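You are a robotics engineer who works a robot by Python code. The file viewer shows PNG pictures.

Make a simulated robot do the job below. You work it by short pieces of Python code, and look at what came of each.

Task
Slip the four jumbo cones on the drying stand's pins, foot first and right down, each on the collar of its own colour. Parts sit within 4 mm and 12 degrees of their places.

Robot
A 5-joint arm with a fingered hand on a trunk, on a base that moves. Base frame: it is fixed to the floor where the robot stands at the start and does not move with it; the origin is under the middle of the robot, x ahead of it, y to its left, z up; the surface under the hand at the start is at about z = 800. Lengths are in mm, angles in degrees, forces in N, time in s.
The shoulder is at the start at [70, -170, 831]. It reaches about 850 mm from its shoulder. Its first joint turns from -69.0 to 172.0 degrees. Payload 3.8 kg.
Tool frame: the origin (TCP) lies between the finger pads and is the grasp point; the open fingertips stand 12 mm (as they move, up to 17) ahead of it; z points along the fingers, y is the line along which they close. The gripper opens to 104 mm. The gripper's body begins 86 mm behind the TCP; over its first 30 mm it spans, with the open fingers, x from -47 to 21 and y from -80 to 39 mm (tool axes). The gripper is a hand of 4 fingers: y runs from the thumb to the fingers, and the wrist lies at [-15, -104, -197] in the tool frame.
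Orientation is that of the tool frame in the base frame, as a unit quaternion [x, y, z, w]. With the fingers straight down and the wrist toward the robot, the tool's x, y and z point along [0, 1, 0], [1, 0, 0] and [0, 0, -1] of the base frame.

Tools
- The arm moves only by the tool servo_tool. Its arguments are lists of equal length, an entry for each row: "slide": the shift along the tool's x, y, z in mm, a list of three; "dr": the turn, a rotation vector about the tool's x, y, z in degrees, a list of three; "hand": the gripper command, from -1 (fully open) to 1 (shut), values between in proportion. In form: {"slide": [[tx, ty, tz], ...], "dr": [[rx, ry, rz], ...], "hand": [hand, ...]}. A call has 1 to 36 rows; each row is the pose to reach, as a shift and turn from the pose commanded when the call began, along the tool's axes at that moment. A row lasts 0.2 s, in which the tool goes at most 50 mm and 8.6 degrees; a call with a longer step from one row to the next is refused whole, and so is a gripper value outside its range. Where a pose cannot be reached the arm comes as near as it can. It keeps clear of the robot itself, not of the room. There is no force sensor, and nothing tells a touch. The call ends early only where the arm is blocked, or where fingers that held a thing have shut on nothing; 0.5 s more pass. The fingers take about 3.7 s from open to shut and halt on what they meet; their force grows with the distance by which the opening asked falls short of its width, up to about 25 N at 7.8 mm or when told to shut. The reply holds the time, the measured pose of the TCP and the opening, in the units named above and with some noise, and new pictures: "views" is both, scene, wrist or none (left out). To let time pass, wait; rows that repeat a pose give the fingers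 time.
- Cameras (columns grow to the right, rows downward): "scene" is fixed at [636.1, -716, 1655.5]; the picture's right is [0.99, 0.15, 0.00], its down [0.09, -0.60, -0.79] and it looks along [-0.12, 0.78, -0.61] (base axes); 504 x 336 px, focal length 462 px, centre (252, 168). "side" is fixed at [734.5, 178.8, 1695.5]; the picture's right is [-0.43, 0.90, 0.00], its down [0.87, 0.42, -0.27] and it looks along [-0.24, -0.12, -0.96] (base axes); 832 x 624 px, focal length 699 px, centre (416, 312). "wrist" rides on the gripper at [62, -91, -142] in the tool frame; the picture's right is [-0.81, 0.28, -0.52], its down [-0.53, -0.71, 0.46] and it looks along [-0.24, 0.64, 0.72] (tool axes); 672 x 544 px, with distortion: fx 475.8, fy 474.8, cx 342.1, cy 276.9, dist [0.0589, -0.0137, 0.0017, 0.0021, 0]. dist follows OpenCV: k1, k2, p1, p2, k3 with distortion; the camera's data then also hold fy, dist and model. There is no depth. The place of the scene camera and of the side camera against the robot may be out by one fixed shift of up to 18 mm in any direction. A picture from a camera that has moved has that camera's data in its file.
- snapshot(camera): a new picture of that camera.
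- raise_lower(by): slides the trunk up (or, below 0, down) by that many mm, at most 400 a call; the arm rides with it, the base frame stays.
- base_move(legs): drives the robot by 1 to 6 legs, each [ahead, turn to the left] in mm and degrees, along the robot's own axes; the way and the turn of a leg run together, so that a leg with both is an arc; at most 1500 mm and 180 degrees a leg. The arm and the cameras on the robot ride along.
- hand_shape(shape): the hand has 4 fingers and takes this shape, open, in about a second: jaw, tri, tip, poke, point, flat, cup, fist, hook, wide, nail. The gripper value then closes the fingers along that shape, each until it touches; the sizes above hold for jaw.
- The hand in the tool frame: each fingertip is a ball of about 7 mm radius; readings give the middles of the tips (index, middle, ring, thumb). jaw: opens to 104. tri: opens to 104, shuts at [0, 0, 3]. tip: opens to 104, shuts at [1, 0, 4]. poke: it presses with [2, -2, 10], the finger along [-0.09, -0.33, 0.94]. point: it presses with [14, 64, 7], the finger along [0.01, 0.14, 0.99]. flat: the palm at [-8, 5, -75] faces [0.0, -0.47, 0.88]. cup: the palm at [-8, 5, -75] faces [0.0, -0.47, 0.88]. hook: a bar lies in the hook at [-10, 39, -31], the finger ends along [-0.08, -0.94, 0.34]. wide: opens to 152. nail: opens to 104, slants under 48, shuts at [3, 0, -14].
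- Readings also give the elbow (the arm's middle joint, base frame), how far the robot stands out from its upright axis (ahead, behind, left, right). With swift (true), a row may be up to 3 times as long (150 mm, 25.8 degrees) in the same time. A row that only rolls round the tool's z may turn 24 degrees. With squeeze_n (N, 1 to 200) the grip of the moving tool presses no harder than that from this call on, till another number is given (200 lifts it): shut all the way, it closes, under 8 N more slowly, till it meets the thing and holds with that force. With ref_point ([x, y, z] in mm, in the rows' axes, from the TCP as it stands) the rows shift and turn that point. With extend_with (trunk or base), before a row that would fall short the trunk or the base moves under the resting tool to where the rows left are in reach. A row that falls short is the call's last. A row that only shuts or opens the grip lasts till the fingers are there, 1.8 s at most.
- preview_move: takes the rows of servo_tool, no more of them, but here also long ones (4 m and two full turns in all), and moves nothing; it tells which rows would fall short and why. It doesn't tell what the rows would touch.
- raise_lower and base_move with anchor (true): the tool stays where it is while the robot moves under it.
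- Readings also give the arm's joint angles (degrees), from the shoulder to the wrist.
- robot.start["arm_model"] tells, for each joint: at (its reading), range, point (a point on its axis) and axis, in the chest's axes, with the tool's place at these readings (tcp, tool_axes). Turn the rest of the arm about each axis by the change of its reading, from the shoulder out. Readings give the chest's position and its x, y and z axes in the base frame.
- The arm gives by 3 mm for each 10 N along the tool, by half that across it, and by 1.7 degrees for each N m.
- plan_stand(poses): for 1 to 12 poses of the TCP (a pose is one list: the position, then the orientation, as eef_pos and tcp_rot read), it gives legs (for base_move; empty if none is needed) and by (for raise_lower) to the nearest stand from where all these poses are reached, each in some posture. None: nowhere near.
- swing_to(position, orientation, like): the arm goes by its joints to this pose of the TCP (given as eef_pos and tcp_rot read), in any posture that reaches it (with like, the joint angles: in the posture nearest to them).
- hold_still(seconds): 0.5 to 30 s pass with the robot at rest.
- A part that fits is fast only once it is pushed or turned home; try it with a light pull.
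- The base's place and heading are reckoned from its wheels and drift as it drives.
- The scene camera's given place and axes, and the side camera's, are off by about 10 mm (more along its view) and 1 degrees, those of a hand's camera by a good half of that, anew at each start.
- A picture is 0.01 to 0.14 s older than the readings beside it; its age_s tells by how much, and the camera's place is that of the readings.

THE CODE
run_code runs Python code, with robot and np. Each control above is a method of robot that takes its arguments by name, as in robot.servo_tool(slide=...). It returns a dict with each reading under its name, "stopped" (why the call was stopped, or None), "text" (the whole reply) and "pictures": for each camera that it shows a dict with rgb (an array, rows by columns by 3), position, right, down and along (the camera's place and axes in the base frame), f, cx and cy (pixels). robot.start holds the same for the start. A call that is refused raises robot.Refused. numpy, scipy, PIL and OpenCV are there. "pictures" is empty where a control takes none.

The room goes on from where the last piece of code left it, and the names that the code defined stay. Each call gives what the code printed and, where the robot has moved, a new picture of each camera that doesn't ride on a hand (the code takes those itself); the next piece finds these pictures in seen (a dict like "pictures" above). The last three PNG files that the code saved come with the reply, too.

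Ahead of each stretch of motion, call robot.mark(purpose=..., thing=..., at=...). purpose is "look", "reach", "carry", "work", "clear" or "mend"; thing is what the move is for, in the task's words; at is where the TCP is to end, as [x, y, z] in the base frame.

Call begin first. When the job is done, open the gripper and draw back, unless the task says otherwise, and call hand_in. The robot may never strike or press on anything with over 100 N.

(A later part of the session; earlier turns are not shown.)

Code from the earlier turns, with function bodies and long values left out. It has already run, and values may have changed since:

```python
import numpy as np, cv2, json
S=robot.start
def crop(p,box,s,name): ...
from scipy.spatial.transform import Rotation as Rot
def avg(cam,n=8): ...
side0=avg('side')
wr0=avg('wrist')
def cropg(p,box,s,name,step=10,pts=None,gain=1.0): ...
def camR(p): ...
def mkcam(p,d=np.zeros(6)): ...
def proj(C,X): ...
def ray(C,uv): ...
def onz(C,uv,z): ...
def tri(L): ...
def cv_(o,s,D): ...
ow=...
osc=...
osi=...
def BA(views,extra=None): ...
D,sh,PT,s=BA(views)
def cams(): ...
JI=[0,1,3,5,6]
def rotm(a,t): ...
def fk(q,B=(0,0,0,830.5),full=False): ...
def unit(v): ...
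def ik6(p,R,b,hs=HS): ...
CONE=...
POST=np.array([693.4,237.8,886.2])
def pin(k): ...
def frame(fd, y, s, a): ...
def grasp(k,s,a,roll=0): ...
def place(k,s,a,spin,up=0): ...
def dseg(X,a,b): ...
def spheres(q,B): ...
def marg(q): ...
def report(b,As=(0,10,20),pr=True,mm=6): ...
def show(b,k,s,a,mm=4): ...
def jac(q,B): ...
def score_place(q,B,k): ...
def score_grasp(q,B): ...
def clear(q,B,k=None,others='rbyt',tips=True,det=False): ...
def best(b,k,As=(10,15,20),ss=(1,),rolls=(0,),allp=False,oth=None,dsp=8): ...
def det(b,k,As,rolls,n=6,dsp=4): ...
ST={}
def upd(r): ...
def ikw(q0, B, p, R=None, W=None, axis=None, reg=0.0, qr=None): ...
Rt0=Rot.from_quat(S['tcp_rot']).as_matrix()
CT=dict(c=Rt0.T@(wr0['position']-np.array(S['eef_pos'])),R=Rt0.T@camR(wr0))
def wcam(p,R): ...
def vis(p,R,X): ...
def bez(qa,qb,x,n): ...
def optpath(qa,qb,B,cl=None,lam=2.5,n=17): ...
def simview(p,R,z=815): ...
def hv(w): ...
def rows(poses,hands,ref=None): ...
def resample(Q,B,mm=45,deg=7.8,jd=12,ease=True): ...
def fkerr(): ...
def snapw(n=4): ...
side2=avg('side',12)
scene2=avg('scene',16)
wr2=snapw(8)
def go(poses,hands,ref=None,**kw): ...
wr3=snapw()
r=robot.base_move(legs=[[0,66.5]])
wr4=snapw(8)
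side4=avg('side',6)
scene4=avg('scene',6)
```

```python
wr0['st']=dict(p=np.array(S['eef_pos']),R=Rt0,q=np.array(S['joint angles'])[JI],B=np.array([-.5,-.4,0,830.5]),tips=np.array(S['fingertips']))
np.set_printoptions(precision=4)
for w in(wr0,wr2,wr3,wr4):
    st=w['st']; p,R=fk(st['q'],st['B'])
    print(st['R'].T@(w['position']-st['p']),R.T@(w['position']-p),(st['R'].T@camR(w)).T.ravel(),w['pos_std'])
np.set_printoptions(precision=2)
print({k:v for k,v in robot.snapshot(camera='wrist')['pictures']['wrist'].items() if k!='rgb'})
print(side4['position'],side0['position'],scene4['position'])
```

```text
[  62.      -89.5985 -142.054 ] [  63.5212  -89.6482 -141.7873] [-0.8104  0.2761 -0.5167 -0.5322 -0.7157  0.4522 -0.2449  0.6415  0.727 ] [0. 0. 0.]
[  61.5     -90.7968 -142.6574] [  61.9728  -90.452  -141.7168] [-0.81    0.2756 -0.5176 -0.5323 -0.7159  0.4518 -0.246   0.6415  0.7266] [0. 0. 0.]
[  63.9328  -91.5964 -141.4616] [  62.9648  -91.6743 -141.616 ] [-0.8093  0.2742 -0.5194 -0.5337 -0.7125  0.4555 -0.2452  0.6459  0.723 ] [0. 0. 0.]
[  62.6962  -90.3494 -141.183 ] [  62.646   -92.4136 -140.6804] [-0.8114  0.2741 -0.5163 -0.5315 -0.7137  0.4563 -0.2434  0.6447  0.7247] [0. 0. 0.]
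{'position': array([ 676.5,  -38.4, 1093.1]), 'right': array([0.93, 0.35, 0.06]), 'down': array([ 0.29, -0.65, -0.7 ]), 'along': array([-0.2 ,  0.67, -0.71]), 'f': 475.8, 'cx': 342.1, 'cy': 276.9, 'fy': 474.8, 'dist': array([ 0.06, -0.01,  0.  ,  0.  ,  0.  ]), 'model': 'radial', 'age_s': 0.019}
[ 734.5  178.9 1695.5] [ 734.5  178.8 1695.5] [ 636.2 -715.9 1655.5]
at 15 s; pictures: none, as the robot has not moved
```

```python
from scipy.ndimage import map_coordinates,gaussian_filter1d
from scipy.sparse import lil_matrix
CT['c']=np.array([62.3,-90.8,-141.8]); CT['R']=Rot.from_matrix([w['st']['R'].T@camR(w) for w in(wr0,wr2,wr3,wr4)]).mean().as_matrix()
def rv(d):
    t=np.linalg.norm(d); return np.eye(3) if t<1e-12 else rotm(np.asarray(d)/t,np.radians(t))
def toolpose(w):
    st=w['st']; Rc=camR(w)@CT['R'].T; pc=w['position']-Rc@CT['c']; pf,Rf=fk(st['q'],st['B'])
    return .45*st['p']+.35*pc+.2*pf,Rot.from_matrix([st['R'],Rc,Rf]).mean([.35,.4,.25]).as_matrix()
def perp(d):
    a=unit(np.cross(d,[0.1,0.2,1.0] if abs(d[2])<.6 else [0.97,0.2,0.1])); return a,np.cross(d,a)
def sph(az,el): az,el=np.radians([az,el]); return np.array([np.cos(az)*np.cos(el),np.sin(az)*np.cos(el),np.sin(el)])
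TH=np.linspace(0,2*np.pi,64,endpoint=False)
def circ(c,d,r): a,b_=perp(d); return c+r*(np.cos(TH)[:,None]*a+np.sin(TH)[:,None]*b_)
def frus(A,d,L,r0,r1): return np.vstack([circ(A,d,r0),circ(A+L*d,d,r1)])
def hull(uv): return uv[cv2.convexHull(uv.astype(np.float32),returnPoints=False).ravel()]
def samp(H,sp):
    H2=np.vstack([H,H[:1]]); s=np.r_[0,np.cumsum(np.linalg.norm(np.diff(H2,axis=0),axis=1))]; t=np.arange(sp/2,s[-1],sp)
    i=np.searchsorted(s,t)-1; e=unit(H2[i+1]-H2[i]); P=H2[i]+e*(t-s[i])[:,None]; N=np.c_[e[:,1],-e[:,0]]
    N*=np.sign(((P-H.mean(0))*N).sum(1))[:,None]; return P,N
def sdist(uv,E):
    H=hull(uv); e=np.roll(H,-1,0)-H; l=np.linalg.norm(e,axis=1); H=H[l>1e-4]; e=e[l>1e-4]/l[l>1e-4,None]
    N=np.c_[e[:,1],-e[:,0]]; N*=np.sign(((H-H.mean(0))*N).sum(1))[:,None]
    return (E@N.T-(H*N).sum(1)).max(1)
def iscol(c,k):
    r,g,b_=c/(c.sum()+1e-6)
    return {'r':r>.52 and g<.27,'t':r<.27 and g>.36,'b':b_>.40 and r<.27,'y':b_<.165 and g>.385}[k]
def edges(p,uv,k,rng_=4,sp=3,keep=None):
    im=p['f32']; P,N=samp(hull(uv),sp); ts=np.arange(-rng_-2,rng_+2.01,.25); E=[]
    for a,n in zip(P,N):
        xy=a+ts[:,None]*n-.5
        if xy.min()<0 or xy[:,0].max()>im.shape[1]-1 or xy[:,1].max()>im.shape[0]-1: continue
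        if keep is not None and not keep(a): continue
        c=np.stack([map_coordinates(im[...,j],[xy[:,1],xy[:,0]],order=1) for j in range(3)],1)
        m=np.array([iscol(x,k) for x in c]); tr=np.nonzero(m[:-1]&~m[1:])[0]; tr=tr[(tr>=7)&(tr<len(ts)-8)]
        if not len(tr): continue
        i=tr[np.argmin(abs(ts[tr]))]; ok=True
        for it in range(2):
            ci,co=c[max(i-6,0)],c[min(i+7,len(ts)-1)]; dd=ci-co
            if np.linalg.norm(dd)<14: ok=False;break
            al=(c-co)@dd/(dd@dd); j=np.nonzero((al[:-1]>=.5)&(al[1:]<.5))[0]
            if not len(j): ok=False;break
            i=j[np.argmin(abs(j-i))]
        if ok: E.append(a+n*(ts[i]+.25*(al[i]-.5)/(al[i]-al[i+1])))
    return np.array(E).reshape(-1,2)
PAR={};PRI={};FAC={}
def par(n,v,sig=None,mu=None):
    if n not in PAR: PAR[n]=np.array(v,float)
    if sig is not None: PRI[n]=(np.array(v if mu is None else mu,float),np.array(sig,float)*np.ones(len(PAR[n])))
par('wrist',np.zeros(6),[3.5]*3+[.4]*3); par('scene',np.zeros(6),[7]*3+[.7]*3); par('side',np.zeros(6),[7]*3+[.7]*3); par('sh',np.zeros(3),8); par('drift',np.zeros(3),[6,6,1.])
par('cdim',[60,11,2.5],[3,1,1])
V={}
def addview(n,cam,p,pre=False,tool=None):
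    V[n]=dict(cam=cam,p=p,pre=pre or cam!='wrist',tool=tool)
    if cam=='wrist': V[n]['T']=toolpose(p); V[n]['tool']=n; par('n'+n,np.zeros(6),[.5]*3+[.1]*3)
    V[n]['C0']=mkcam(p)
def drift(P,c,R): Rz=rv([0,0,P['drift'][2]]); return Rz@c+np.r_[P['drift'][:2],0],Rz@R
def gettool(n,P=None):
    P=P or PAR; p,R=V[n]['T']; d=P['n'+n]; p=p+d[:3]; R=rv(d[3:])@R
    return drift(P,p,R) if V[n]['pre'] else (p,R)
def camtool(P=None):
    P=P or PAR; C=dict(V['w0']['C0']); C['c']=CT['c']+CT['R']@P['wrist'][:3]; C['R']=CT['R']@rv(P['wrist'][3:]); return C
def getcam(n,P=None):
    P=P or PAR; v=V[n]
    if v['cam']=='wrist':
        p,R=gettool(n,P); C=camtool(P); C['c']=p+R@C['c']; C['R']=R@C['R']; return C
    C=dict(v['C0']); d=P[v['cam']]; C['c'],C['R']=drift(P,C['c']+C['R']@d[:3]+P['sh'],C['R']@rv(d[3:])); return C
def deps(n): v=V[n]; return (['wrist','n'+n] if v['cam']=='wrist' else [v['cam'],'sh'])+(['drift'] if v['pre'] else [])
OBS={}
def addpts(n,o,sig=.4):
    for k,uv in o.items(): OBS.setdefault(k,{})[n]=(np.array(uv),sig)
    for k in o:
        if len(OBS[k])<2: continue
        par('P'+k,tri([(getcam(m),u) for m,(u,_) in OBS[k].items()]))
        for m,(u,sg) in OBS[k].items(): FAC['pt',k,m]=(deps(m)+['P'+k],lambda P,m=m,u=u,k=k,sg=sg:(proj(getcam(m,P),P['P'+k])-u)/sg)
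def addtip(n,i,uv,sig=.8):
    t=V[n]['tool']; x=V[t]['p']['st']['tips'][i]
    def f(P): p,R=gettool(t,P); return (proj(getcam(n,P),p+R@x)-uv)/sig
    FAC['tip',i,n]=(list(set(deps(n)+deps(t))),f)
def conepts(c,P): return frus(c[:3],sph(c[3],c[4]),*P['cdim'])
EDG={}
def addsil(key,n,k,model,dp,sig=.6,**kw):
    E=edges(V[n]['p'],proj(getcam(n),model(PAR)),k,**kw); EDG[key,n]=(E,model)
    if len(E): FAC['sil',key,n]=(list(set(deps(n)+dp)),lambda P:sdist(proj(getcam(n,P),model(P)),E)/sig)
    return len(E)
def addcone(n,k,**kw): return addsil('L'+k,n,k,lambda P:conepts(P['L'+k],P),['L'+k,'cdim'],**kw)
def solve(it=6,free=None,pr=True):
    names=list(PAR) if free is None else free; off=dict(zip(names,np.r_[0,np.cumsum([len(PAR[n]) for n in names])])); N=sum(len(PAR[n]) for n in names)
    for _ in range(it):
        H=np.eye(N)*1e-5; g=np.zeros(N); tot={}
        for n in names:
            if n in PRI:
                mu,sg=PRI[n]; i=off[n]+np.arange(len(mu)); H[i,i]+=1/sg**2; g[i]+=(PAR[n]-mu)/sg**2
        for key,(dp,f) in FAC.items():
            dp=[d for d in dp if d in off]
            if not dp: continue
            r0=f(PAR); J=[];I=[]
            for d in dp:
                for j in range(len(PAR[d])):
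                    PAR[d][j]+=1e-3; J.append((f(PAR)-r0)/1e-3); PAR[d][j]-=1e-3; I.append(off[d]+j)
            J=np.array(J).T; w=1/np.sqrt(1+(r0/1.5)**2); H[np.ix_(I,I)]+=J.T@(J*w[:,None]); g[I]+=J.T@(w*r0); tot[key]=np.sqrt(np.mean(r0**2))
        dx=-np.linalg.solve(H,g)
        for n in names: PAR[n]+=dx[off[n]:off[n]+len(PAR[n])]
    Cv=np.linalg.inv(H); solve.sd={n:np.sqrt(np.diag(Cv)[off[n]:off[n]+len(PAR[n])]) for n in names}; solve.Cv=Cv; solve.off=off; solve.tot=tot
    if pr: print('step',round(abs(dx).max(),3),'worst',[(k,round(v,1)) for k,v in sorted(tot.items(),key=lambda x:-x[1])[:7]])
def pp_(*ns):
    for n in ns: print(n,PAR[n],'+-',solve.sd.get(n))
PAR['scene'][:]=D[1];PAR['side'][:]=D[2];PAR['sh'][:]=sh
addview('w0','wrist',wr0,True);addview('w2','wrist',wr2,True);addview('w3','wrist',wr3,True);addview('w4','wrist',wr4)
addview('sc','scene',scene2);addview('si','side',side2);addview('si4','side',side4,tool='w4')
nc=lambda o:{k:v for k,v in o.items() if k[1:] not in('tip','foot','base','top') and k[0]!='d'}
addpts('w0',nc(ow));addpts('sc',nc(osc));addpts('si',nc(osi))
addpts('si',cv_((0,170),3.6,dict(n1=(459.5,87.5),n2=(363.5,257),tk=(175.5,433.5),tg=(297.5,486),be=(476.5,491.5),b4=(539,541.5),b3=(601,589),g1=(686,128),g2=(602,286),g3=(1131,304),g4=(1055,468),py=(87,649),pr1=(187,693),pr2=(288,738),py2=(391,782))))
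addpts('w3',cv_((30,0),2.8,dict(n1=(805,537),n2=(938,459.5),tk=(1104.5,319),tg=(1006,278),be=(882,323.5),b4=(843,295.5),b3=(807.5,269.5),b2=(773.5,244.5),b1=(741,220.5),bb=(709,198),ns=(436.5,84.5),h1=(479,71.5),h2=(518,59.5),h3=(555,47.5),h4=(591,36),fs=(625,25),tube=(677,80),pc=(732,113),py=(1181,241),pr1=(1105,212),pr2=(1034,185),py2=(967,160))),.5)
addpts('w2',cv_((0,230),3.6,dict(fs=(334.5,457),h4=(299,525),h3=(263,596),h2=(224,671),h1=(184,751),ns=(138,838),tube=(540.5,751),bb=(627,940.5),b1=(686.5,988),b2=(743.5,1034.5),b3=(800,1080.5),pc=(522,561),wfp=(297,408),wfm=(403,444),py2=(951,861),pr1=(1029,899),pr2=(1106,935))))
addtip('w2',0,(330+284/9,220+409/9));addtip('w2',1,(330+568/9,220+605/9))
addtip('w4',0,(70+1014.5/3.8,240+356.5/3.8));addtip('w4',1,(70+1153/3.8,240+439/3.8))
addtip('si4',3,(315.3,379.3),.6);addtip('si4',0,(353.7,386.5),.6)
for k in 'yrtb':
    F,T=CONE[k]; d=unit(T-F); par('L'+k,np.r_[F,np.degrees(np.arctan2(d[1],d[0])),-8])
def endfac(n,k,uvf,uvt,sig=2):
    def f(P): c=P['L'+k]; return (proj(getcam(n,P),np.array([c[:3],c[:3]+P['cdim'][0]*sph(c[3],c[4])]))-np.array([uvf,uvt])).ravel()/sig
    FAC['end',k,n]=(deps(n)+['L'+k,'cdim'],f)
for k in 'yrtb':
    endfac('sc',k,osc[k+'foot'],osc[k+'tip']);endfac('si',k,osi[k+'foot'],osi[k+'tip'])
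o=cv_((70,240),3.8,dict(bf=(638,160),bt=(895,256),tf=(485,376),tt=(775,488),rf=(614,770),rt=(291,682)))
for k in 'rtb': endfac('w4',k,o[k+'f'],o[k+'t'])
solve()
for it in range(2):
    for k in 'yrtb':
        print(k,[addcone(n,k,rng_=3,sp=s_) for n,s_ in(('sc',3),('si',4),('w4',6))],end=' ')
    addcone('w0','y',sp=6)
    for key in [k for k in FAC if k[0]=='end']: del FAC[key]
    solve()
pp_('wrist','drift','cdim','Ly','Lr','Lt','Lb','nw0','nw2','nw3','nw4','Pns','Pfs','Ppost')
def overlay(n,box,s,name,extra=(),gain=1.3,pts=()):
    from PIL import ImageDraw
    im=cropg(V[n]['p'],box,s,name,20,gain=gain); d=ImageDraw.Draw(im); C=getcam(n); T=lambda uv:[tuple(x) for x in (np.array(uv).reshape(-1,2)-box[:2])*s]
    for (key,m),(E,model) in EDG.items():
        if m!=n: continue
        H=hull(proj(C,model(PAR))); d.line(T(np.vstack([H,H[:1]])),fill='white')
        for x,y in T(E): d.ellipse([x-1.5,y-1.5,x+1.5,y+1.5],fill='magenta')
    for X in extra: H=hull(proj(C,X)); d.line(T(np.vstack([H,H[:1]])),fill='cyan')
    for X in pts:
        x,y=T(proj(C,X))[0]; d.ellipse([x-2,y-2,x+2,y+2],fill='lime')
    im.save(name); return im
overlay('w4',(60,240,400,544),3.4,'a.png'); overlay('si',(305,280,525,430),5,'b.png');
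```

```text
step 0.102 worst [(('pt', 'pr2', 'w2'), np.float64(40.6)), (('pt', 'pr1', 'w2'), np.float64(40.1)), (('tip', 1, 'w4'), np.float64(2.2)), (('pt', 'pr1', 'si'), np.float64(2.2)), (('pt', 'pr2', 'si'), np.float64(2.0)), (('pt', 'wnm', 'sc'), np.float64(2.0)), (('tip', 0, 'w2'), np.float64(1.9))]
y [18, 27, 27] r [20, 27, 39] t [16, 28, 35] b [18, 28, 31] step 0.045 worst [(('pt', 'pr2', 'w2'), np.float64(40.2)), (('pt', 'pr1', 'w2'), np.float64(40.1)), (('pt', 'pr2', 'si'), np.float64(2.8)), (('pt', 'pr1', 'si'), np.float64(2.3)), (('tip', 1, 'w4'), np.float64(2.1)), (('pt', 'wnm', 'sc'), np.float64(2.0)), (('tip', 0, 'w2'), np.float64(1.9))]
y [20, 27, 26] r [20, 27, 39] t [17, 28, 35] b [17, 28, 31] step 0.025 worst [(('pt', 'pr1', 'w2'), np.float64(40.0)), (('pt', 'pr2', 'w2'), np.float64(40.0)), (('pt', 'pr2', 'si'), np.float64(3.2)), (('pt', 'pr1', 'si'), np.float64(2.4)), (('tip', 1, 'w4'), np.float64(2.0)), (('pt', 'wnm', 'sc'), np.float64(2.0)), (('tip', 0, 'w2'), np.float64(1.9))]
wrist [ 2.21 -3.87  8.63  0.94 -0.22 -0.05] +- [0.55 0.43 1.   0.11 0.15 0.12]
drift [ 1.72 -0.69  0.64] +- [1.39 2.33 0.17]
cdim [58.73 10.87  2.53] +- [0.3  0.07 0.07]
Ly [ 586.72   17.74  817.05 -176.77   -6.31] +- [0.76 0.8  1.17 0.28 0.76]
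Lr [ 583.23   78.95  816.19 -176.96   -6.82] +- [0.73 0.83 1.13 0.38 0.77]
Lt [522.51 137.05 816.35   2.52  -6.76] +- [0.83 0.98 1.22 0.5  0.9 ]
Lb [519.25 198.18 816.28   2.1   -6.39] +- [0.89 1.09 1.29 0.6  0.87]
nw0 [ 0.17 -0.03 -0.18  0.   -0.03  0.04] +- [0.47 0.47 0.44 0.09 0.09 0.07]
nw2 [-0.13  0.08 -0.02  0.03  0.05  0.03] +- [0.48 0.48 0.47 0.08 0.08 0.07]
nw3 [ 0.01 -0.07  0.07  0.   -0.01 -0.08] +- [0.49 0.49 0.48 0.09 0.09 0.07]
nw4 [-0.01  0.    0.11  0.01  0.02 -0.01] +- [0.5  0.5  0.47 0.1  0.1  0.1 ]
Pns [650.25  74.62 832.94] +- [0.72 0.76 1.2 ]
Pfs [799.59 103.75 832.54] +- [0.8  0.93 1.34]
Ppost [702.36 247.98 883.71] +- [0.97 0.95 1.91]
at 15 s; pictures: a.png, b.png
```

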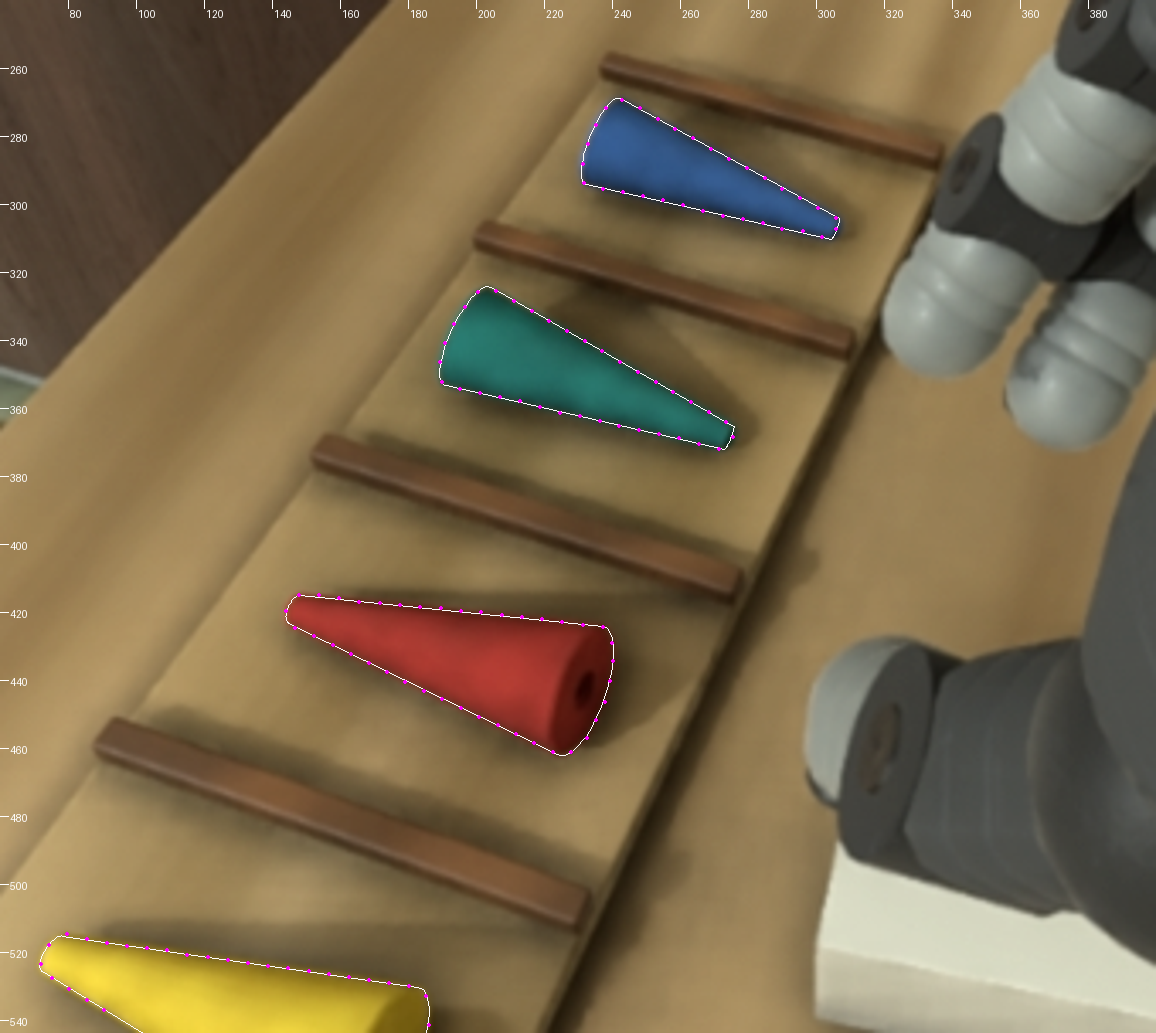

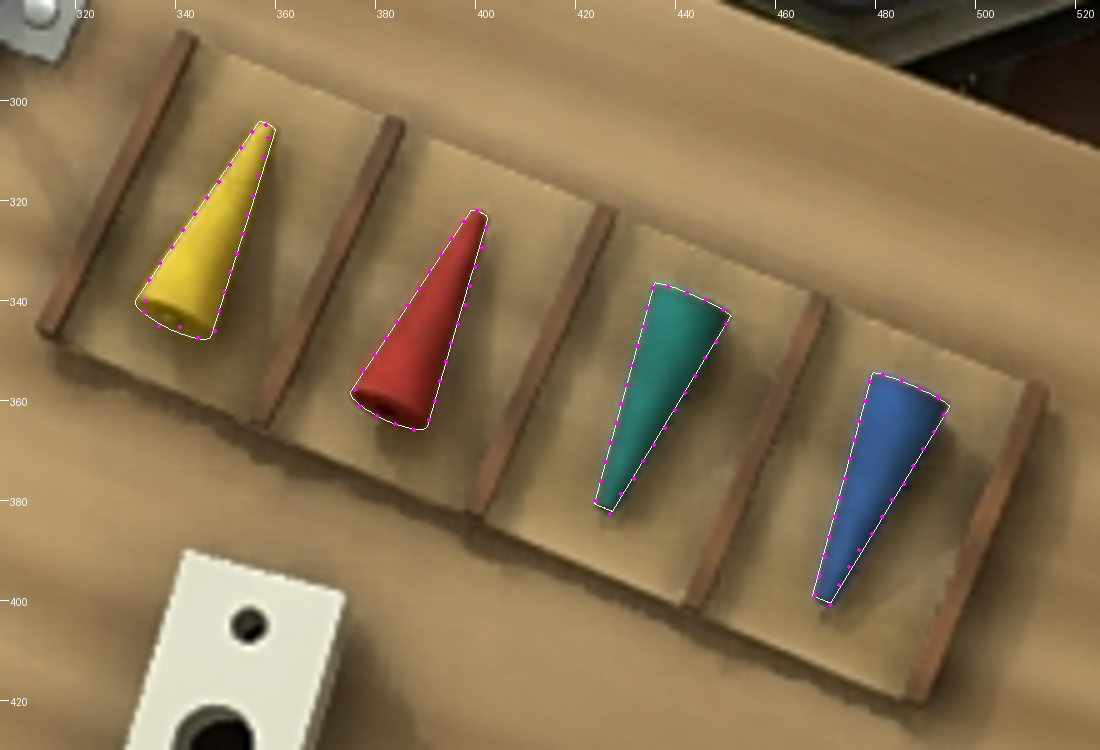

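```python
addpts('w2',cv_((0,230),3.6,dict(pr2=(1029,899),pr1=(1106,935))))
par('ztray',[805.])
def lying(P):
    o=[]
    for k in 'yrtb':
        c=P['L'+k]; L,r0,r1=P['cdim']; o+=[(c[2]-r0*np.cos(np.radians(c[4]))-P['ztray'][0])/.15,(c[4]+np.degrees(np.arctan((r0-r1)/L)))/.7]
    return np.array(o)
FAC['lying']=(['Ly','Lr','Lt','Lb','cdim','ztray'],lying)
for g in(['ns','h1','h2','h3','h4','fs'],['bb','b1','b2','b3','b4','be'],['tube','tg','tk'],['n1','n2']):
    FAC['level',g[0]]=(['P'+k for k in g],lambda P,g=g:(lambda z:(z-z.mean())/.1)(np.array([P['P'+k][2] for k in g])))
tipf={k:FAC.pop(k) for k in list(FAC) if k[0]=='tip'}
solve(); pp_('wrist','drift','cdim','Lt','ztray','side','scene','sh')
for k,(d,f) in tipf.items(): print(k,f(PAR))
FAC.update(tipf); solve(); pp_('wrist','drift','cdim','Lt','ztray','side','scene','sh')
for k,(d,f) in tipf.items(): print(k,f(PAR))
```

```text
step 0.006 worst [(('pt', 'wnm', 'sc'), np.float64(1.9)), (('sil', 'Ly', 'sc'), np.float64(1.0)), (('sil', 'Ly', 'si'), np.float64(0.9)), (('sil', 'Lr', 'sc'), np.float64(0.8)), (('pt', 'wfm', 'si'), np.float64(0.8)), ('lying', np.float64(0.7)), (('sil', 'Lt', 'sc'), np.float64(0.7))]
wrist [-0.42 -2.45  6.53  0.93 -0.15 -0.06] +- [2.27 2.8  2.21 0.1  0.14 0.14]
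drift [ 2.83 -4.08  0.57] +- [3.23 3.15 0.19]
cdim [58.96 10.84  2.58] +- [0.28 0.06 0.07]
Lt [521.14 134.   816.6    2.83  -7.53] +- [1.93 2.53 2.75 0.39 0.46]
ztray [805.86] +- [2.75]
side [ 5.53 -1.87 -4.12 -0.01  0.13  0.14] +- [4.77 5.21 4.62 0.28 0.23 0.16]
scene [-2.95  0.42  0.25  0.7  -0.88  0.29] +- [5.22 5.06 4.6  0.21 0.23 0.21]
sh [-7.75  5.47  5.2 ] +- [5.1  4.64 5.06]
('tip', 0, 'w2') [ 4.   -3.46]
('tip', 1, 'w2') [ 5.66 -4.42]
('tip', 0, 'w4') [ 8.44 -3.37]
('tip', 1, 'w4') [ 9.09 -7.64]
('tip', 3, 'si4') [3.26 3.57]
('tip', 0, 'si4') [3.21 3.79]
step 0.005 worst [(('tip', 1, 'w4'), np.float64(2.1)), (('pt', 'wnm', 'sc'), np.float64(1.9)), (('tip', 0, 'w2'), np.float64(1.9)), (('tip', 0, 'w4'), np.float64(1.4)), (('sil', 'Ly', 'sc'), np.float64(1.0)), (('sil', 'Ly', 'si'), np.float64(0.9)), (('sil', 'Lr', 'sc'), np.float64(0.9))]
wrist [ 2.14 -3.84  8.14  0.95 -0.2  -0.07] +- [0.5  0.39 0.86 0.1  0.14 0.11]
drift [ 1.91 -1.04  0.65] +- [1.35 2.24 0.17]
cdim [58.89 10.83  2.57] +- [0.28 0.06 0.07]
Lt [522.64 136.58 817.07   2.89  -7.55] +- [0.8  0.93 1.01 0.37 0.46]
ztray [806.35] +- [1.03]
side [ 5.23 -1.29 -4.06 -0.03  0.04  0.16] +- [4.71 4.87 4.53 0.2  0.21 0.12]
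scene [-2.96  0.53  0.18  0.69 -0.82  0.18] +- [5.12 5.03 4.51 0.2  0.21 0.19]
sh [-6.93  5.32  4.88] +- [4.71 4.53 4.61]
('tip', 0, 'w2') [-2.63  0.51]
('tip', 1, 'w2') [-0.46 -0.35]
('tip', 0, 'w4') [0.63 1.86]
('tip', 1, 'w4') [ 1.87 -2.31]
('tip', 3, 'si4') [ 0.22 -0.14]
('tip', 0, 'si4') [0.09 0.12]
at 15 s; pictures: none, as the robot has not moved
```

```python
par('stand',[702,248,884,49.4,-42,33]); par('sdim',[15,4,16],[1.5,1.5,3])
KI={'r':0,'b':1,'y':2,'t':3}
for k in KI: par('dp'+k,np.zeros(5),[.3,.3,.3,1.,1.])
def pinP(k,P=None):
    P=P or PAR; s=P['stand']; d=P['dp'+k]; az=s[4]+90*KI[k]
    return s[:3]+s[3]*sph(az,0)+d[:3],sph(az+d[3],90-s[5]-d[4])
def collar(k,P): c,d=pinP(k,P); return frus(c,-d,P['sdim'][1],P['sdim'][0],P['sdim'][0])
def addcollar(n,k,**kw): return addsil('C'+k,n,k,lambda P:collar(k,P),['stand','sdim','dp'+k],**kw)
def addpin(n,k,uv,top,sig=.6):
    def f(P): c,d=pinP(k,P); return (proj(getcam(n,P),c+d*P['sdim'][2]*top)-np.array(uv))/sig
    FAC['pin',k,top,n]=(deps(n)+['stand','sdim','dp'+k],f)
osc.update(cv_((315,170),16,dict(ybase=(203,190),ytop=(180,112),tbase=(212,452))))
for k in KI:
    for n,o in(('si',osi),('sc',osc)):
        for top,nm in((0,'base'),(1,'top')):
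            if k+nm in o: addpin(n,k,o[k+nm],top)
solve(4)
for it in range(2):
    print([[addcollar(n,k,rng_=2,sp=2.5) for k in KI] for n in('si','sc')]); solve(4)
pp_('stand','sdim','dpr','dpb','dpy','dpt','Ppost','Lt','ztray','Pwnm','Pwnp','Pwfm','Pwfp','Ptube','Ppc')
overlay('si',(400,445,530,575),7,'a.png',extra=[frus(*pinP(k),PAR['sdim'][2],1.3,1.3) for k in KI]); overlay('sc',(315,170,370,215),16,'b.png',extra=[frus(*pinP(k),PAR['sdim'][2],1.3,1.3) for k in KI]);
cropg(wr4,(205,415,255,470),16,'c.png',5,gain=2.5)
Cw=getcam('w4'); print(np.linalg.norm(PAR['Lr'][:3]-Cw['c']))
for nm,uv in dict(d2n=(322,497),d2f=(786,645),d3n=(502,255),d3f=(912,378)).items():
    us=dict(d2n=(668,229),d2f=(523,562),d3n=(904,326),d3f=(762,666))[nm]
    print(nm,tri([(Cw,(70+uv[0]/3.8,240+uv[1]/3.8)),(getcam('si'),(305+us[0]/5.5,280+us[1]/5.5))]))
```

```text
step 0.001 worst [(('tip', 1, 'w4'), np.float64(2.1)), (('pt', 'wnm', 'sc'), np.float64(2.0)), (('tip', 0, 'w2'), np.float64(1.9)), (('tip', 0, 'w4'), np.float64(1.4)), (('sil', 'Ly', 'sc'), np.float64(1.0)), (('pin', 'r', 1, 'sc'), np.float64(1.0)), (('sil', 'Ly', 'si'), np.float64(0.9))]
[[33, 23, 29, 17], [14, 4, 8, 14]]
step 0.188 worst [(('tip', 1, 'w4'), np.float64(2.2)), (('pt', 'wnm', 'sc'), np.float64(2.0)), (('tip', 0, 'w2'), np.float64(1.9)), (('sil', 'Ct', 'si'), np.float64(1.6)), (('sil', 'Cy', 'sc'), np.float64(1.6)), (('pin', 'b', 1, 'si'), np.float64(1.5)), (('tip', 0, 'w4'), np.float64(1.3))]
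[[30, 28, 27, 27], [13, 6, 9, 13]]
step 2.605 worst [(('tip', 1, 'w4'), np.float64(2.2)), (('pt', 'wnm', 'sc'), np.float64(2.1)), (('tip', 0, 'w2'), np.float64(1.9)), (('pin', 'b', 1, 'si'), np.float64(1.7)), (('sil', 'Cb', 'sc'), np.float64(1.6)), (('sil', 'Cy', 'sc'), np.float64(1.4)), (('tip', 0, 'w4'), np.float64(1.4))]
stand [701.81 247.53 886.    49.8  -41.44  28.83] +- [0.86 0.81 1.11 0.27 0.28 1.59]
sdim [13.41  4.36 16.2 ] +- [0.12 0.57 0.92]
dpr [ 0.07  0.26 -0.07 -0.23 -0.23] +- [0.24 0.24 0.28 0.97 0.9 ]
dpb [-0.01 -0.    0.01  0.04 -0.33] +- [0.24 0.24 0.29 0.97 0.91]
dpy [ 0.24 -0.06 -0.14 -0.24 -0.63] +- [0.24 0.24 0.29 0.97 0.9 ]
dpt [-0.29 -0.21  0.2  -0.06  1.19] +- [0.24 0.24 0.29 0.97 0.92]
Ppost [702.12 247.46 884.94] +- [0.93 0.92 1.77]
Lt [522.68 136.22 817.46   2.89  -7.5 ] +- [0.79 0.91 0.97 0.37 0.46]
ztray [806.74] +- [0.99]
Pwnm [640.36  50.79 833.35] +- [0.73 0.74 1.28]
Pwnp [632.45  92.2  833.05] +- [0.7  0.75 1.27]
Pwfm [816.92  85.44 833.85] +- [0.8  0.95 1.28]
Pwfp [809.14 126.85 833.19] +- [0.81 0.94 1.27]
Ptube [730.59 -29.55 849.1 ] +- [0.78 0.81 0.98]
Ppc [808.33  17.11 805.48] +- [0.79 0.95 1.23]
308.2918969189871
d2n [509.24 105.16 812.59]
d2f [597.02 110.   813.02]
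d3n [506.2  166.12 812.76]
d3f [594.01 170.63 812.42]
at 15 s; pictures: a.png, b.png, c.png
```

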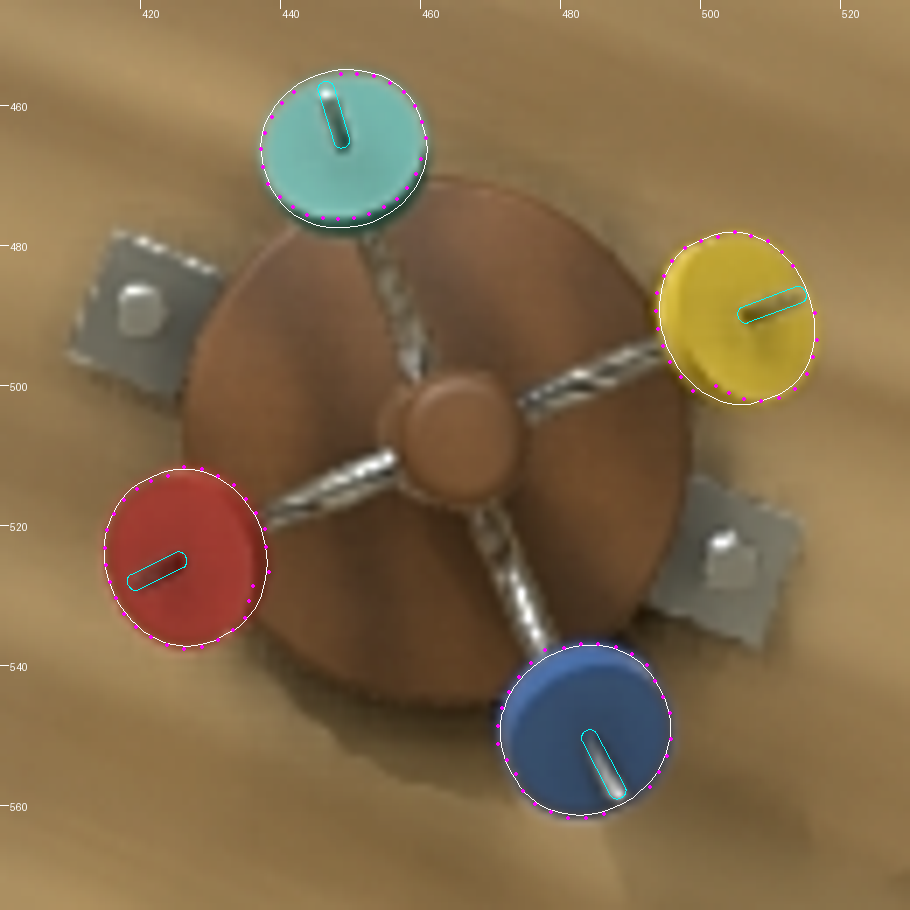

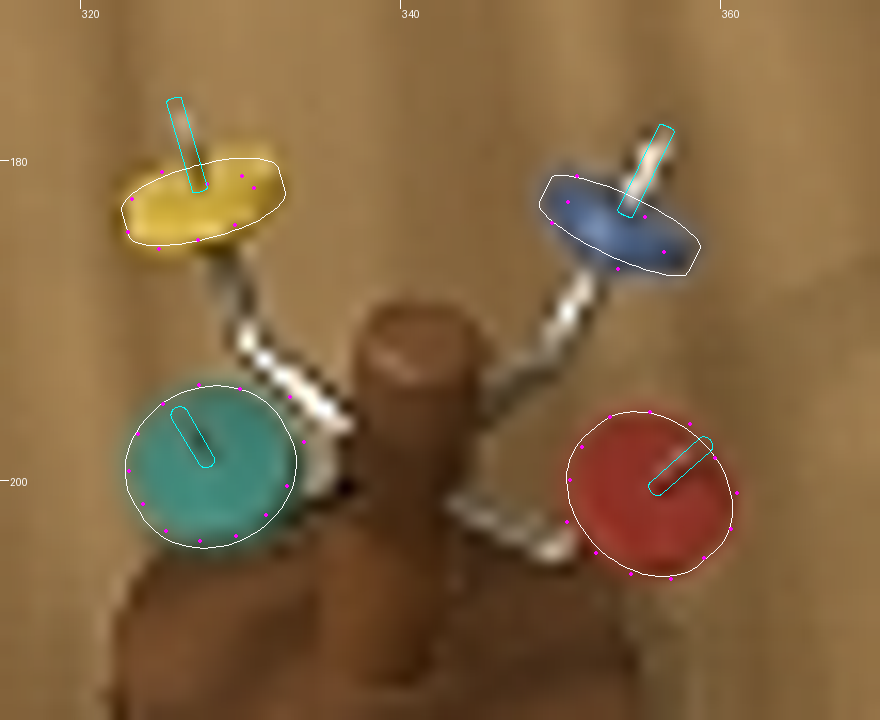

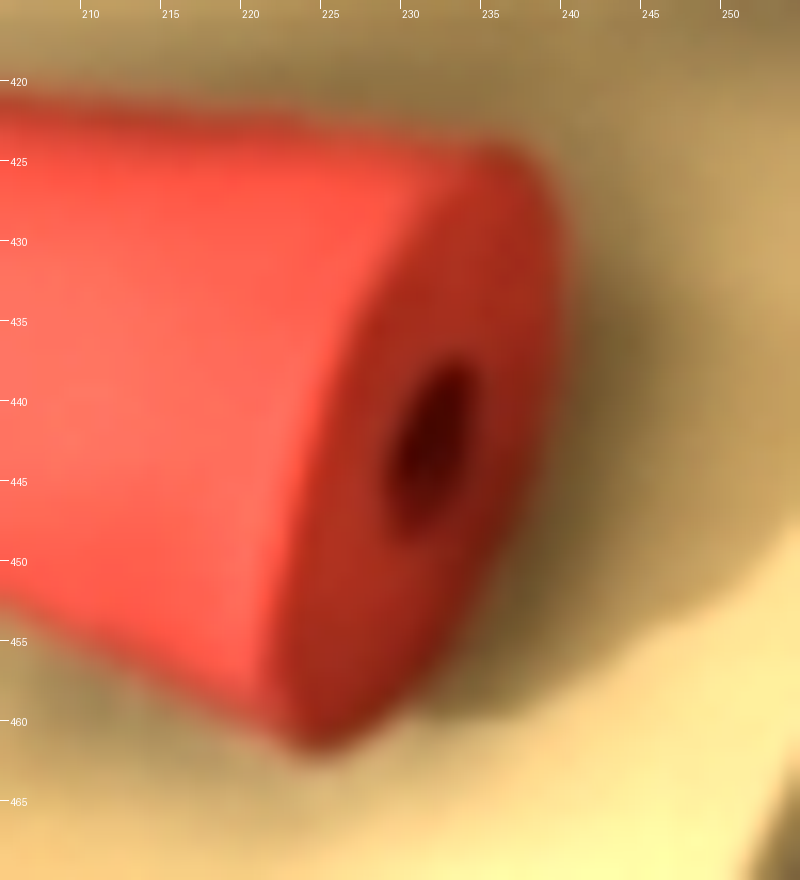

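```python
for key in [k for k in FAC if k[0]=='sil' and k[1][0]=='C' and k[2]=='sc']: del FAC[key]
def sync():
    global POST
    for k in 'yrtb': c=PAR['L'+k]; CONE[k]=(c[:3].copy(),c[:3]+PAR['cdim'][0]*sph(c[3],c[4]))
    POST=PAR['stand'][:3].copy()
pin=lambda k:pinP(k)
solve(4); sync(); pp_('stand','sdim','Lt','ztray')
def clear(q,B,k=None,others='rbyt',tips=True,det=False,held=None):
    X,r=spheres(q,B); o={}
    if not tips: m=np.ones(len(r),bool); m[[0,4,12]]=False; X=X[m];r=r[m]
    if held is not None:
        p,R=fk(q,B); F,d=held; X=np.vstack([X,p+(F+np.array([3,20,40,56])[:,None]*d)@R.T]); r=np.r_[r,11.5,9,6,4]
    o['table']=(np.hypot(np.maximum(415-X[:,0],0),np.maximum(X[:,2]-801,0))-r).min()
    def box(c,hs,yaw): Y=np.abs((X-c)@rv([0,0,yaw]))-hs; return (np.linalg.norm(np.maximum(Y,0),axis=1)-r).min()
    o['tray']=box([553,108,800],[45,125,813],3)
    o['wall']=min((465-X[:,1]-r).min(),(975-X[:,0]-r).min())
    o['block']=box([725,89,800],[90,21.5,834],11)
    o['poster']=min((dseg(X,np.array([805,y,805.]),np.array([950,y,1063.]))-r).min() for y in (17,-40,-90,-140,-200,-260,-320))
    o['tube']=(dseg(X,np.array([730.6,-29.5,807.]),np.array([730.6,-29.5,845.]))-9-r).min()
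    o['rod']=(dseg(X,np.array([510,-72,807.]),np.array([510,-72,875.]))-10-r).min()
    o['post']=(dseg(X,POST-[0,0,80],POST-[0,0,7])-12-r).min()
    for j in 'rbyt':
        if j==k: continue
        P,d=pin(j); o['c'+j]=(dseg(X,P,P+d*2)-15-r).min()
        if j in others: o['cone'+j]=min((dseg(X,P,P+d*57)-4-r).min(),(dseg(X,P,P+d*30)-8-r).min())
        else: o['ly'+j]=(dseg(X,*CONE[j])-10-r).min()
    return o if det else min(o.values())
b=tuple(ST['B'][:3]); print(b)
det(b,'t',(12,14,16,18,20),(-6,-3,0),22)
```

```text
step 0.075 worst [(('tip', 1, 'w4'), np.float64(2.1)), (('pt', 'wnm', 'sc'), np.float64(2.0)), (('tip', 0, 'w2'), np.float64(1.9)), (('pin', 'b', 1, 'si'), np.float64(1.6)), (('tip', 0, 'w4'), np.float64(1.4)), (('sil', 'Ct', 'si'), np.float64(1.2)), (('pin', 't', 0, 'sc'), np.float64(1.1))]
stand [701.95 247.64 884.72  49.94 -41.49  28.07] +- [0.86 0.81 1.44 0.28 0.28 1.79]
sdim [13.39  4.54 16.51] +- [0.12 0.63 1.05]
Lt [522.69 136.38 817.23   2.88  -7.54] +- [0.78 0.92 0.99 0.37 0.46]
ztray [806.5] +- [1.01]
(np.float64(0.9), np.float64(0.6), np.float64(66.70887203408314))
== (np.float64(0.9), np.float64(0.6), np.float64(66.70887203408314)) t
at 15 s; pictures: none, as the robot has not moved
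```

```python
def lst(b,k,s,a,oth='',sps=range(0,360,6),hs=np.arange(800,1480,4.),cmin=-10):
    for sp in sps:
        for q,h in ik6(*place(k,s,a,sp),b,hs):
            m,pe,spn,spu=score_place(q,(*b,h),k); dd=clear(q,(*b,h),k,others=oth,det=True)
            if min(dd.values())>cmin: print('  a%d sp%d %s h%d m%.0f pe%.0f spn%.0f spu%.0f'%(a,sp,q.round(0),h,m,pe,spn,spu),{a_:round(v) for a_,v in dd.items() if v<25},wcam(*fk(q,(*b,h)))['c'].round(0))
PAR['stand'][5]=29.5
for a in(16,20,24): lst(b,'t',1,a)
```

```text
at 15 s; pictures: none, as the robot has not moved
```

```python
def clear(q,B,k=None,others='rbyt',tips=True,det=False,held=None):
    X,r=spheres(q,B); o={}
    if not tips: m=np.ones(len(r),bool); m[[0,4,12]]=False; X=X[m];r=r[m]
    if held is not None:
        p,R=fk(q,B); F,d=held; X=np.vstack([X,p+(F+np.array([3,20,40,56])[:,None]*d)@R.T]); r=np.r_[r,11.5,9,6,4]
    o['table']=(np.hypot(np.maximum(415-X[:,0],0),np.maximum(X[:,2]-801,0))-r).min()
    def box(c,hs,yaw): Y=np.abs((X-c)@rv([0,0,yaw]))-hs; return (np.linalg.norm(np.maximum(Y,0),axis=1)-r).min()
    o['tray']=box([553,108,0],[45,125,813],3)
    o['wall']=min((465-X[:,1]-r).min(),(975-X[:,0]-r).min())
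    o['block']=box([725,89,0],[90,21.5,834],11)
    o['poster']=min((dseg(X,np.array([805,y,805.]),np.array([950,y,1063.]))-r).min() for y in (17,-40,-90,-140,-200,-260,-320))
    o['tube']=(dseg(X,np.array([730.6,-29.5,807.]),np.array([730.6,-29.5,845.]))-9-r).min()
    o['rod']=(dseg(X,np.array([510,-72,807.]),np.array([510,-72,875.]))-10-r).min()
    o['post']=(dseg(X,POST-[0,0,80],POST-[0,0,7])-12-r).min()
    for j in 'rbyt':
        if j==k: continue
        P,d=pin(j); o['c'+j]=(dseg(X,P,P+d*2)-15-r).min()
        if j in others: o['cone'+j]=min((dseg(X,P,P+d*57)-4-r).min(),(dseg(X,P,P+d*30)-8-r).min())
        else: o['ly'+j]=(dseg(X,*CONE[j])-10-r).min()
    return o if det else min(o.values())
for a in(14,18,22): lst(b,'t',1,a)
print(tri([(getcam('si'),(1015/3.6,170+305/3.6)),(getcam('w3'),(30+374/2.8,127/2.8))]))
```

```text
a14 sp198 [-15.  62.  57.  76. -48.] h1186 m31 pe6 spn4 spu8 {'table': -3, 'block': 3, 'tube': -3, 'rod': 23} [703.  48. 822.]
  a14 sp216 [-17.  79.  57.  87. -41.] h1081 m19 pe7 spn4 spu8 {'table': 23, 'block': 4, 'tube': -2} [752.  58. 846.]
  a14 sp222 [-16.  85.  56.  92. -38.] h1033 m14 pe7 spn5 spu7 {'block': 6, 'tube': 14} [767.  65. 855.]
  a18 sp108 [ -63.  130.  121. -115.   97.] h1081 m-6 pe7 spn3 spu3 {'table': -3, 'tray': -9, 'lyb': -4} [501. 200. 822.]
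  a18 sp186 [-13.  51.  53.  69. -50.] h1257 m38 pe6 spn3 spu8 {'table': -8, 'tray': 11, 'block': -1, 'rod': 9, 'lyy': 14} [664.  44. 817.]
  a18 sp192 [-15.  57.  57.  70. -48.] h1226 m36 pe6 spn3 spu8 {'table': -1, 'block': 4, 'tube': 20, 'rod': 24} [682.  42. 823.]
  a18 sp198 [-17.  63.  59.  72. -46.] h1196 m34 pe7 spn4 spu9 {'table': 6, 'block': 8, 'tube': 8} [699.  42. 830.]
  a18 sp204 [-19.  68.  59.  75. -44.] h1165 m30 pe7 spn4 spu9 {'table': 14, 'block': 9, 'tube': 1} [716.  44. 838.]
  a18 sp210 [-20.  74.  59.  79. -42.] h1133 m26 pe7 spn5 spu9 {'table': 23, 'block': 11, 'tube': 2} [733.  48. 846.]
  a18 sp216 [-20.  80.  59.  84. -41.] h1098 m21 pe7 spn5 spu9 {'block': 13, 'tube': 11} [749.  53. 854.]
  a18 sp222 [-20.  86.  57.  89. -38.] h1056 m16 pe7 spn5 spu8 {'block': 16, 'tube': 25} [763.  60. 863.]
  a18 sp228 [-17.  92.  54.  96. -34.] h993 m10 pe7 spn5 spu7 {'block': 21} [777.  68. 872.]
  a22 sp102 [ -22.  112.  131. -103.   62.] h947 m6 pe10 spn2 spu1 {'table': 13, 'tray': 7, 'lyb': 10} [494. 213. 838.]
  a22 sp102 [ -36.  118.  129. -106.   76.] h995 m3 pe8 spn2 spu2 {'table': 13, 'tray': 7, 'lyb': 10} [494. 213. 838.]
  a22 sp174 [ -7.  42.  44.  67. -51.] h1327 m34 pe9 spn3 spu7 {'table': -8, 'tray': 2, 'block': -1, 'rod': 6, 'lyy': 0} [625.  49. 817.]
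  a22 sp180 [-11.  47.  51.  65. -49.] h1295 m43 pe6 spn3 spu8 {'table': -4, 'tray': 14, 'block': -4, 'rod': 10, 'lyy': 10} [642.  43. 821.]
  a22 sp186 [-15.  53.  56.  65. -47.] h1263 m42 pe6 spn3 spu8 {'table': 2, 'tray': 24, 'block': 3, 'rod': 19, 'lyy': 24} [660.  40. 826.]
  a22 sp192 [-17.  58.  59.  67. -45.] h1234 m39 pe7 spn4 spu9 {'table': 8, 'block': 8} [678.  38. 832.]
  a22 sp198 [-20.  64.  61.  69. -44.] h1205 m36 pe7 spn4 spu9 {'table': 16, 'block': 12, 'tube': 19} [695.  38. 839.]
  a22 sp204 [-21.  70.  61.  72. -42.] h1176 m33 pe7 spn4 spu9 {'table': 23, 'block': 15, 'tube': 14} [712.  39. 847.]
  a22 sp210 [-22.  75.  61.  76. -41.] h1146 m29 pe7 spn5 spu10 {'block': 18, 'tube': 16} [729.  43. 855.]
  a22 sp216 [-23.  81.  60.  81. -40.] h1114 m24 pe8 spn5 spu9 {'block': 22, 'tube': 24} [745.  48. 863.]
  a22 sp222 [-23.  86.  58.  86. -38.] h1078 m18 pe8 spn6 spu9 {} [760.  55. 872.]
  a22 sp228 [-22.  92.  56.  92. -36.] h1030 m12 pe8 spn6 spu8 {} [774.  64. 881.]
[527.45 -87.47 881.71]
at 15 s; pictures: none, as the robot has not moved
```

```python
TIPC=np.array([[7.5,16,3.8],[-9.5,14,3.0],[0,-15,2.4]])
def graspq(k,a,roll,q0,B,gap=0.8):
    p,R=grasp(k,1,a,roll); xh=unit(np.cross(R[:,1],[0,0,1])); W=np.array([[0,0,.6],.08*xh,.2*R[:,1]])
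    pa=p.copy(); q=q0
    for _ in range(3):
        q=ikw(q,B,p,R,W); _,RR=fk(q,B); T=TIPC@RR.T; m=RR@np.array([0,0,3.])
        p=pa-m; p[2]=PAR['ztray'][0]+7+gap-T[:,2].min()
    q=ikw(q,B,p,R,W); p,RR=fk(q,B); F,Tp=CONE[k]
    ft=RR.T@unit(F-Tp); print('grasp q',q,'p',p,'foot in tool',RR.T@(F-p),'ft',ft,'a',np.degrees(np.arctan2(ft[2],ft[0])),'roll',np.degrees(np.arcsin(RR[2,1])),'tip heights',(p+TIPC@RR.T)[:,2]-PAR['ztray'][0])
    return q,p,RR
B=ST['B'].copy()
qg,pg,Rg=graspq('t',19,-5,np.array([-53,93,80,47,88.]),B)
q1=ikw(qg,B,pg+[14,0,28],Rg,np.eye(3)*.1)
ST['cmd']=gettool('w4')
QP=resample(bez(ST['q'],q1,optpath(ST['q'],q1,B),60),B,mm=28)
print([(fk(q,B)[0].round(0),round(clear(q,B,'t',others=''))) for q in QP])
robot.mark(purpose='reach',thing='teal cone',at=pg.round(1).tolist())
r=go([fk(q,B) for q in QP],hv(24),ref=ST['cmd'])
wr5=snapw(6); side5=avg('side',6); addview('w5','wrist',wr5); addview('si5','side',side5,tool='w5')
def balls(n): p,R=gettool(n); return [p+R@t+7*unit(np.random.default_rng(1).normal(size=(600,3))) for t in V[n]['p']['st']['tips'][[0,1,3]]]
overlay('w5',(60,200,460,544),3,'a.png',extra=[conepts(PAR['L'+k],PAR) for k in 'rtb']+balls('w5')); overlay('si5',(370,300,510,420),7,'b.png',extra=[conepts(PAR['L'+k],PAR) for k in 'rtb']+balls('w5'));
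```

```text
grasp q [-54.58  96.02  80.91  44.19  89.78] p [545.71 137.4  820.45] foot in tool [19.6  -0.25 12.53] ft [ 0.96 -0.01  0.29] a 17.084696032116902 roll 2.2653709528343158 tip heights [14.26  7.82 11.18]
[(array([646.,  68., 937.]), 89), (array([631.,  81., 920.]), 72), (array([616.,  94., 904.]), 61), (array([601., 107., 887.]), 51), (array([585., 119., 872.]), 37), (array([568., 131., 856.]), 28), (array([560., 137., 848.]), 21)]
stopped None t 17.5 p [561.3 136.4 847.6] err [ 1.58 -1.01 -0.85] rot [-0.32 -0.03 -0.11] q [-53.3  98.   75.5  53.4  92.8] B [   0.9     0.8    66.67 1212.3 ] w 24.5 tips [[9.0, 19.2, 3.9], [-8.9, 19.0, 4.3], [-25.0, -6.4, -56.2], [-0.6, -19.9, 3.7]]
at 18 s; pictures: scene, side, a.png, b.png
```

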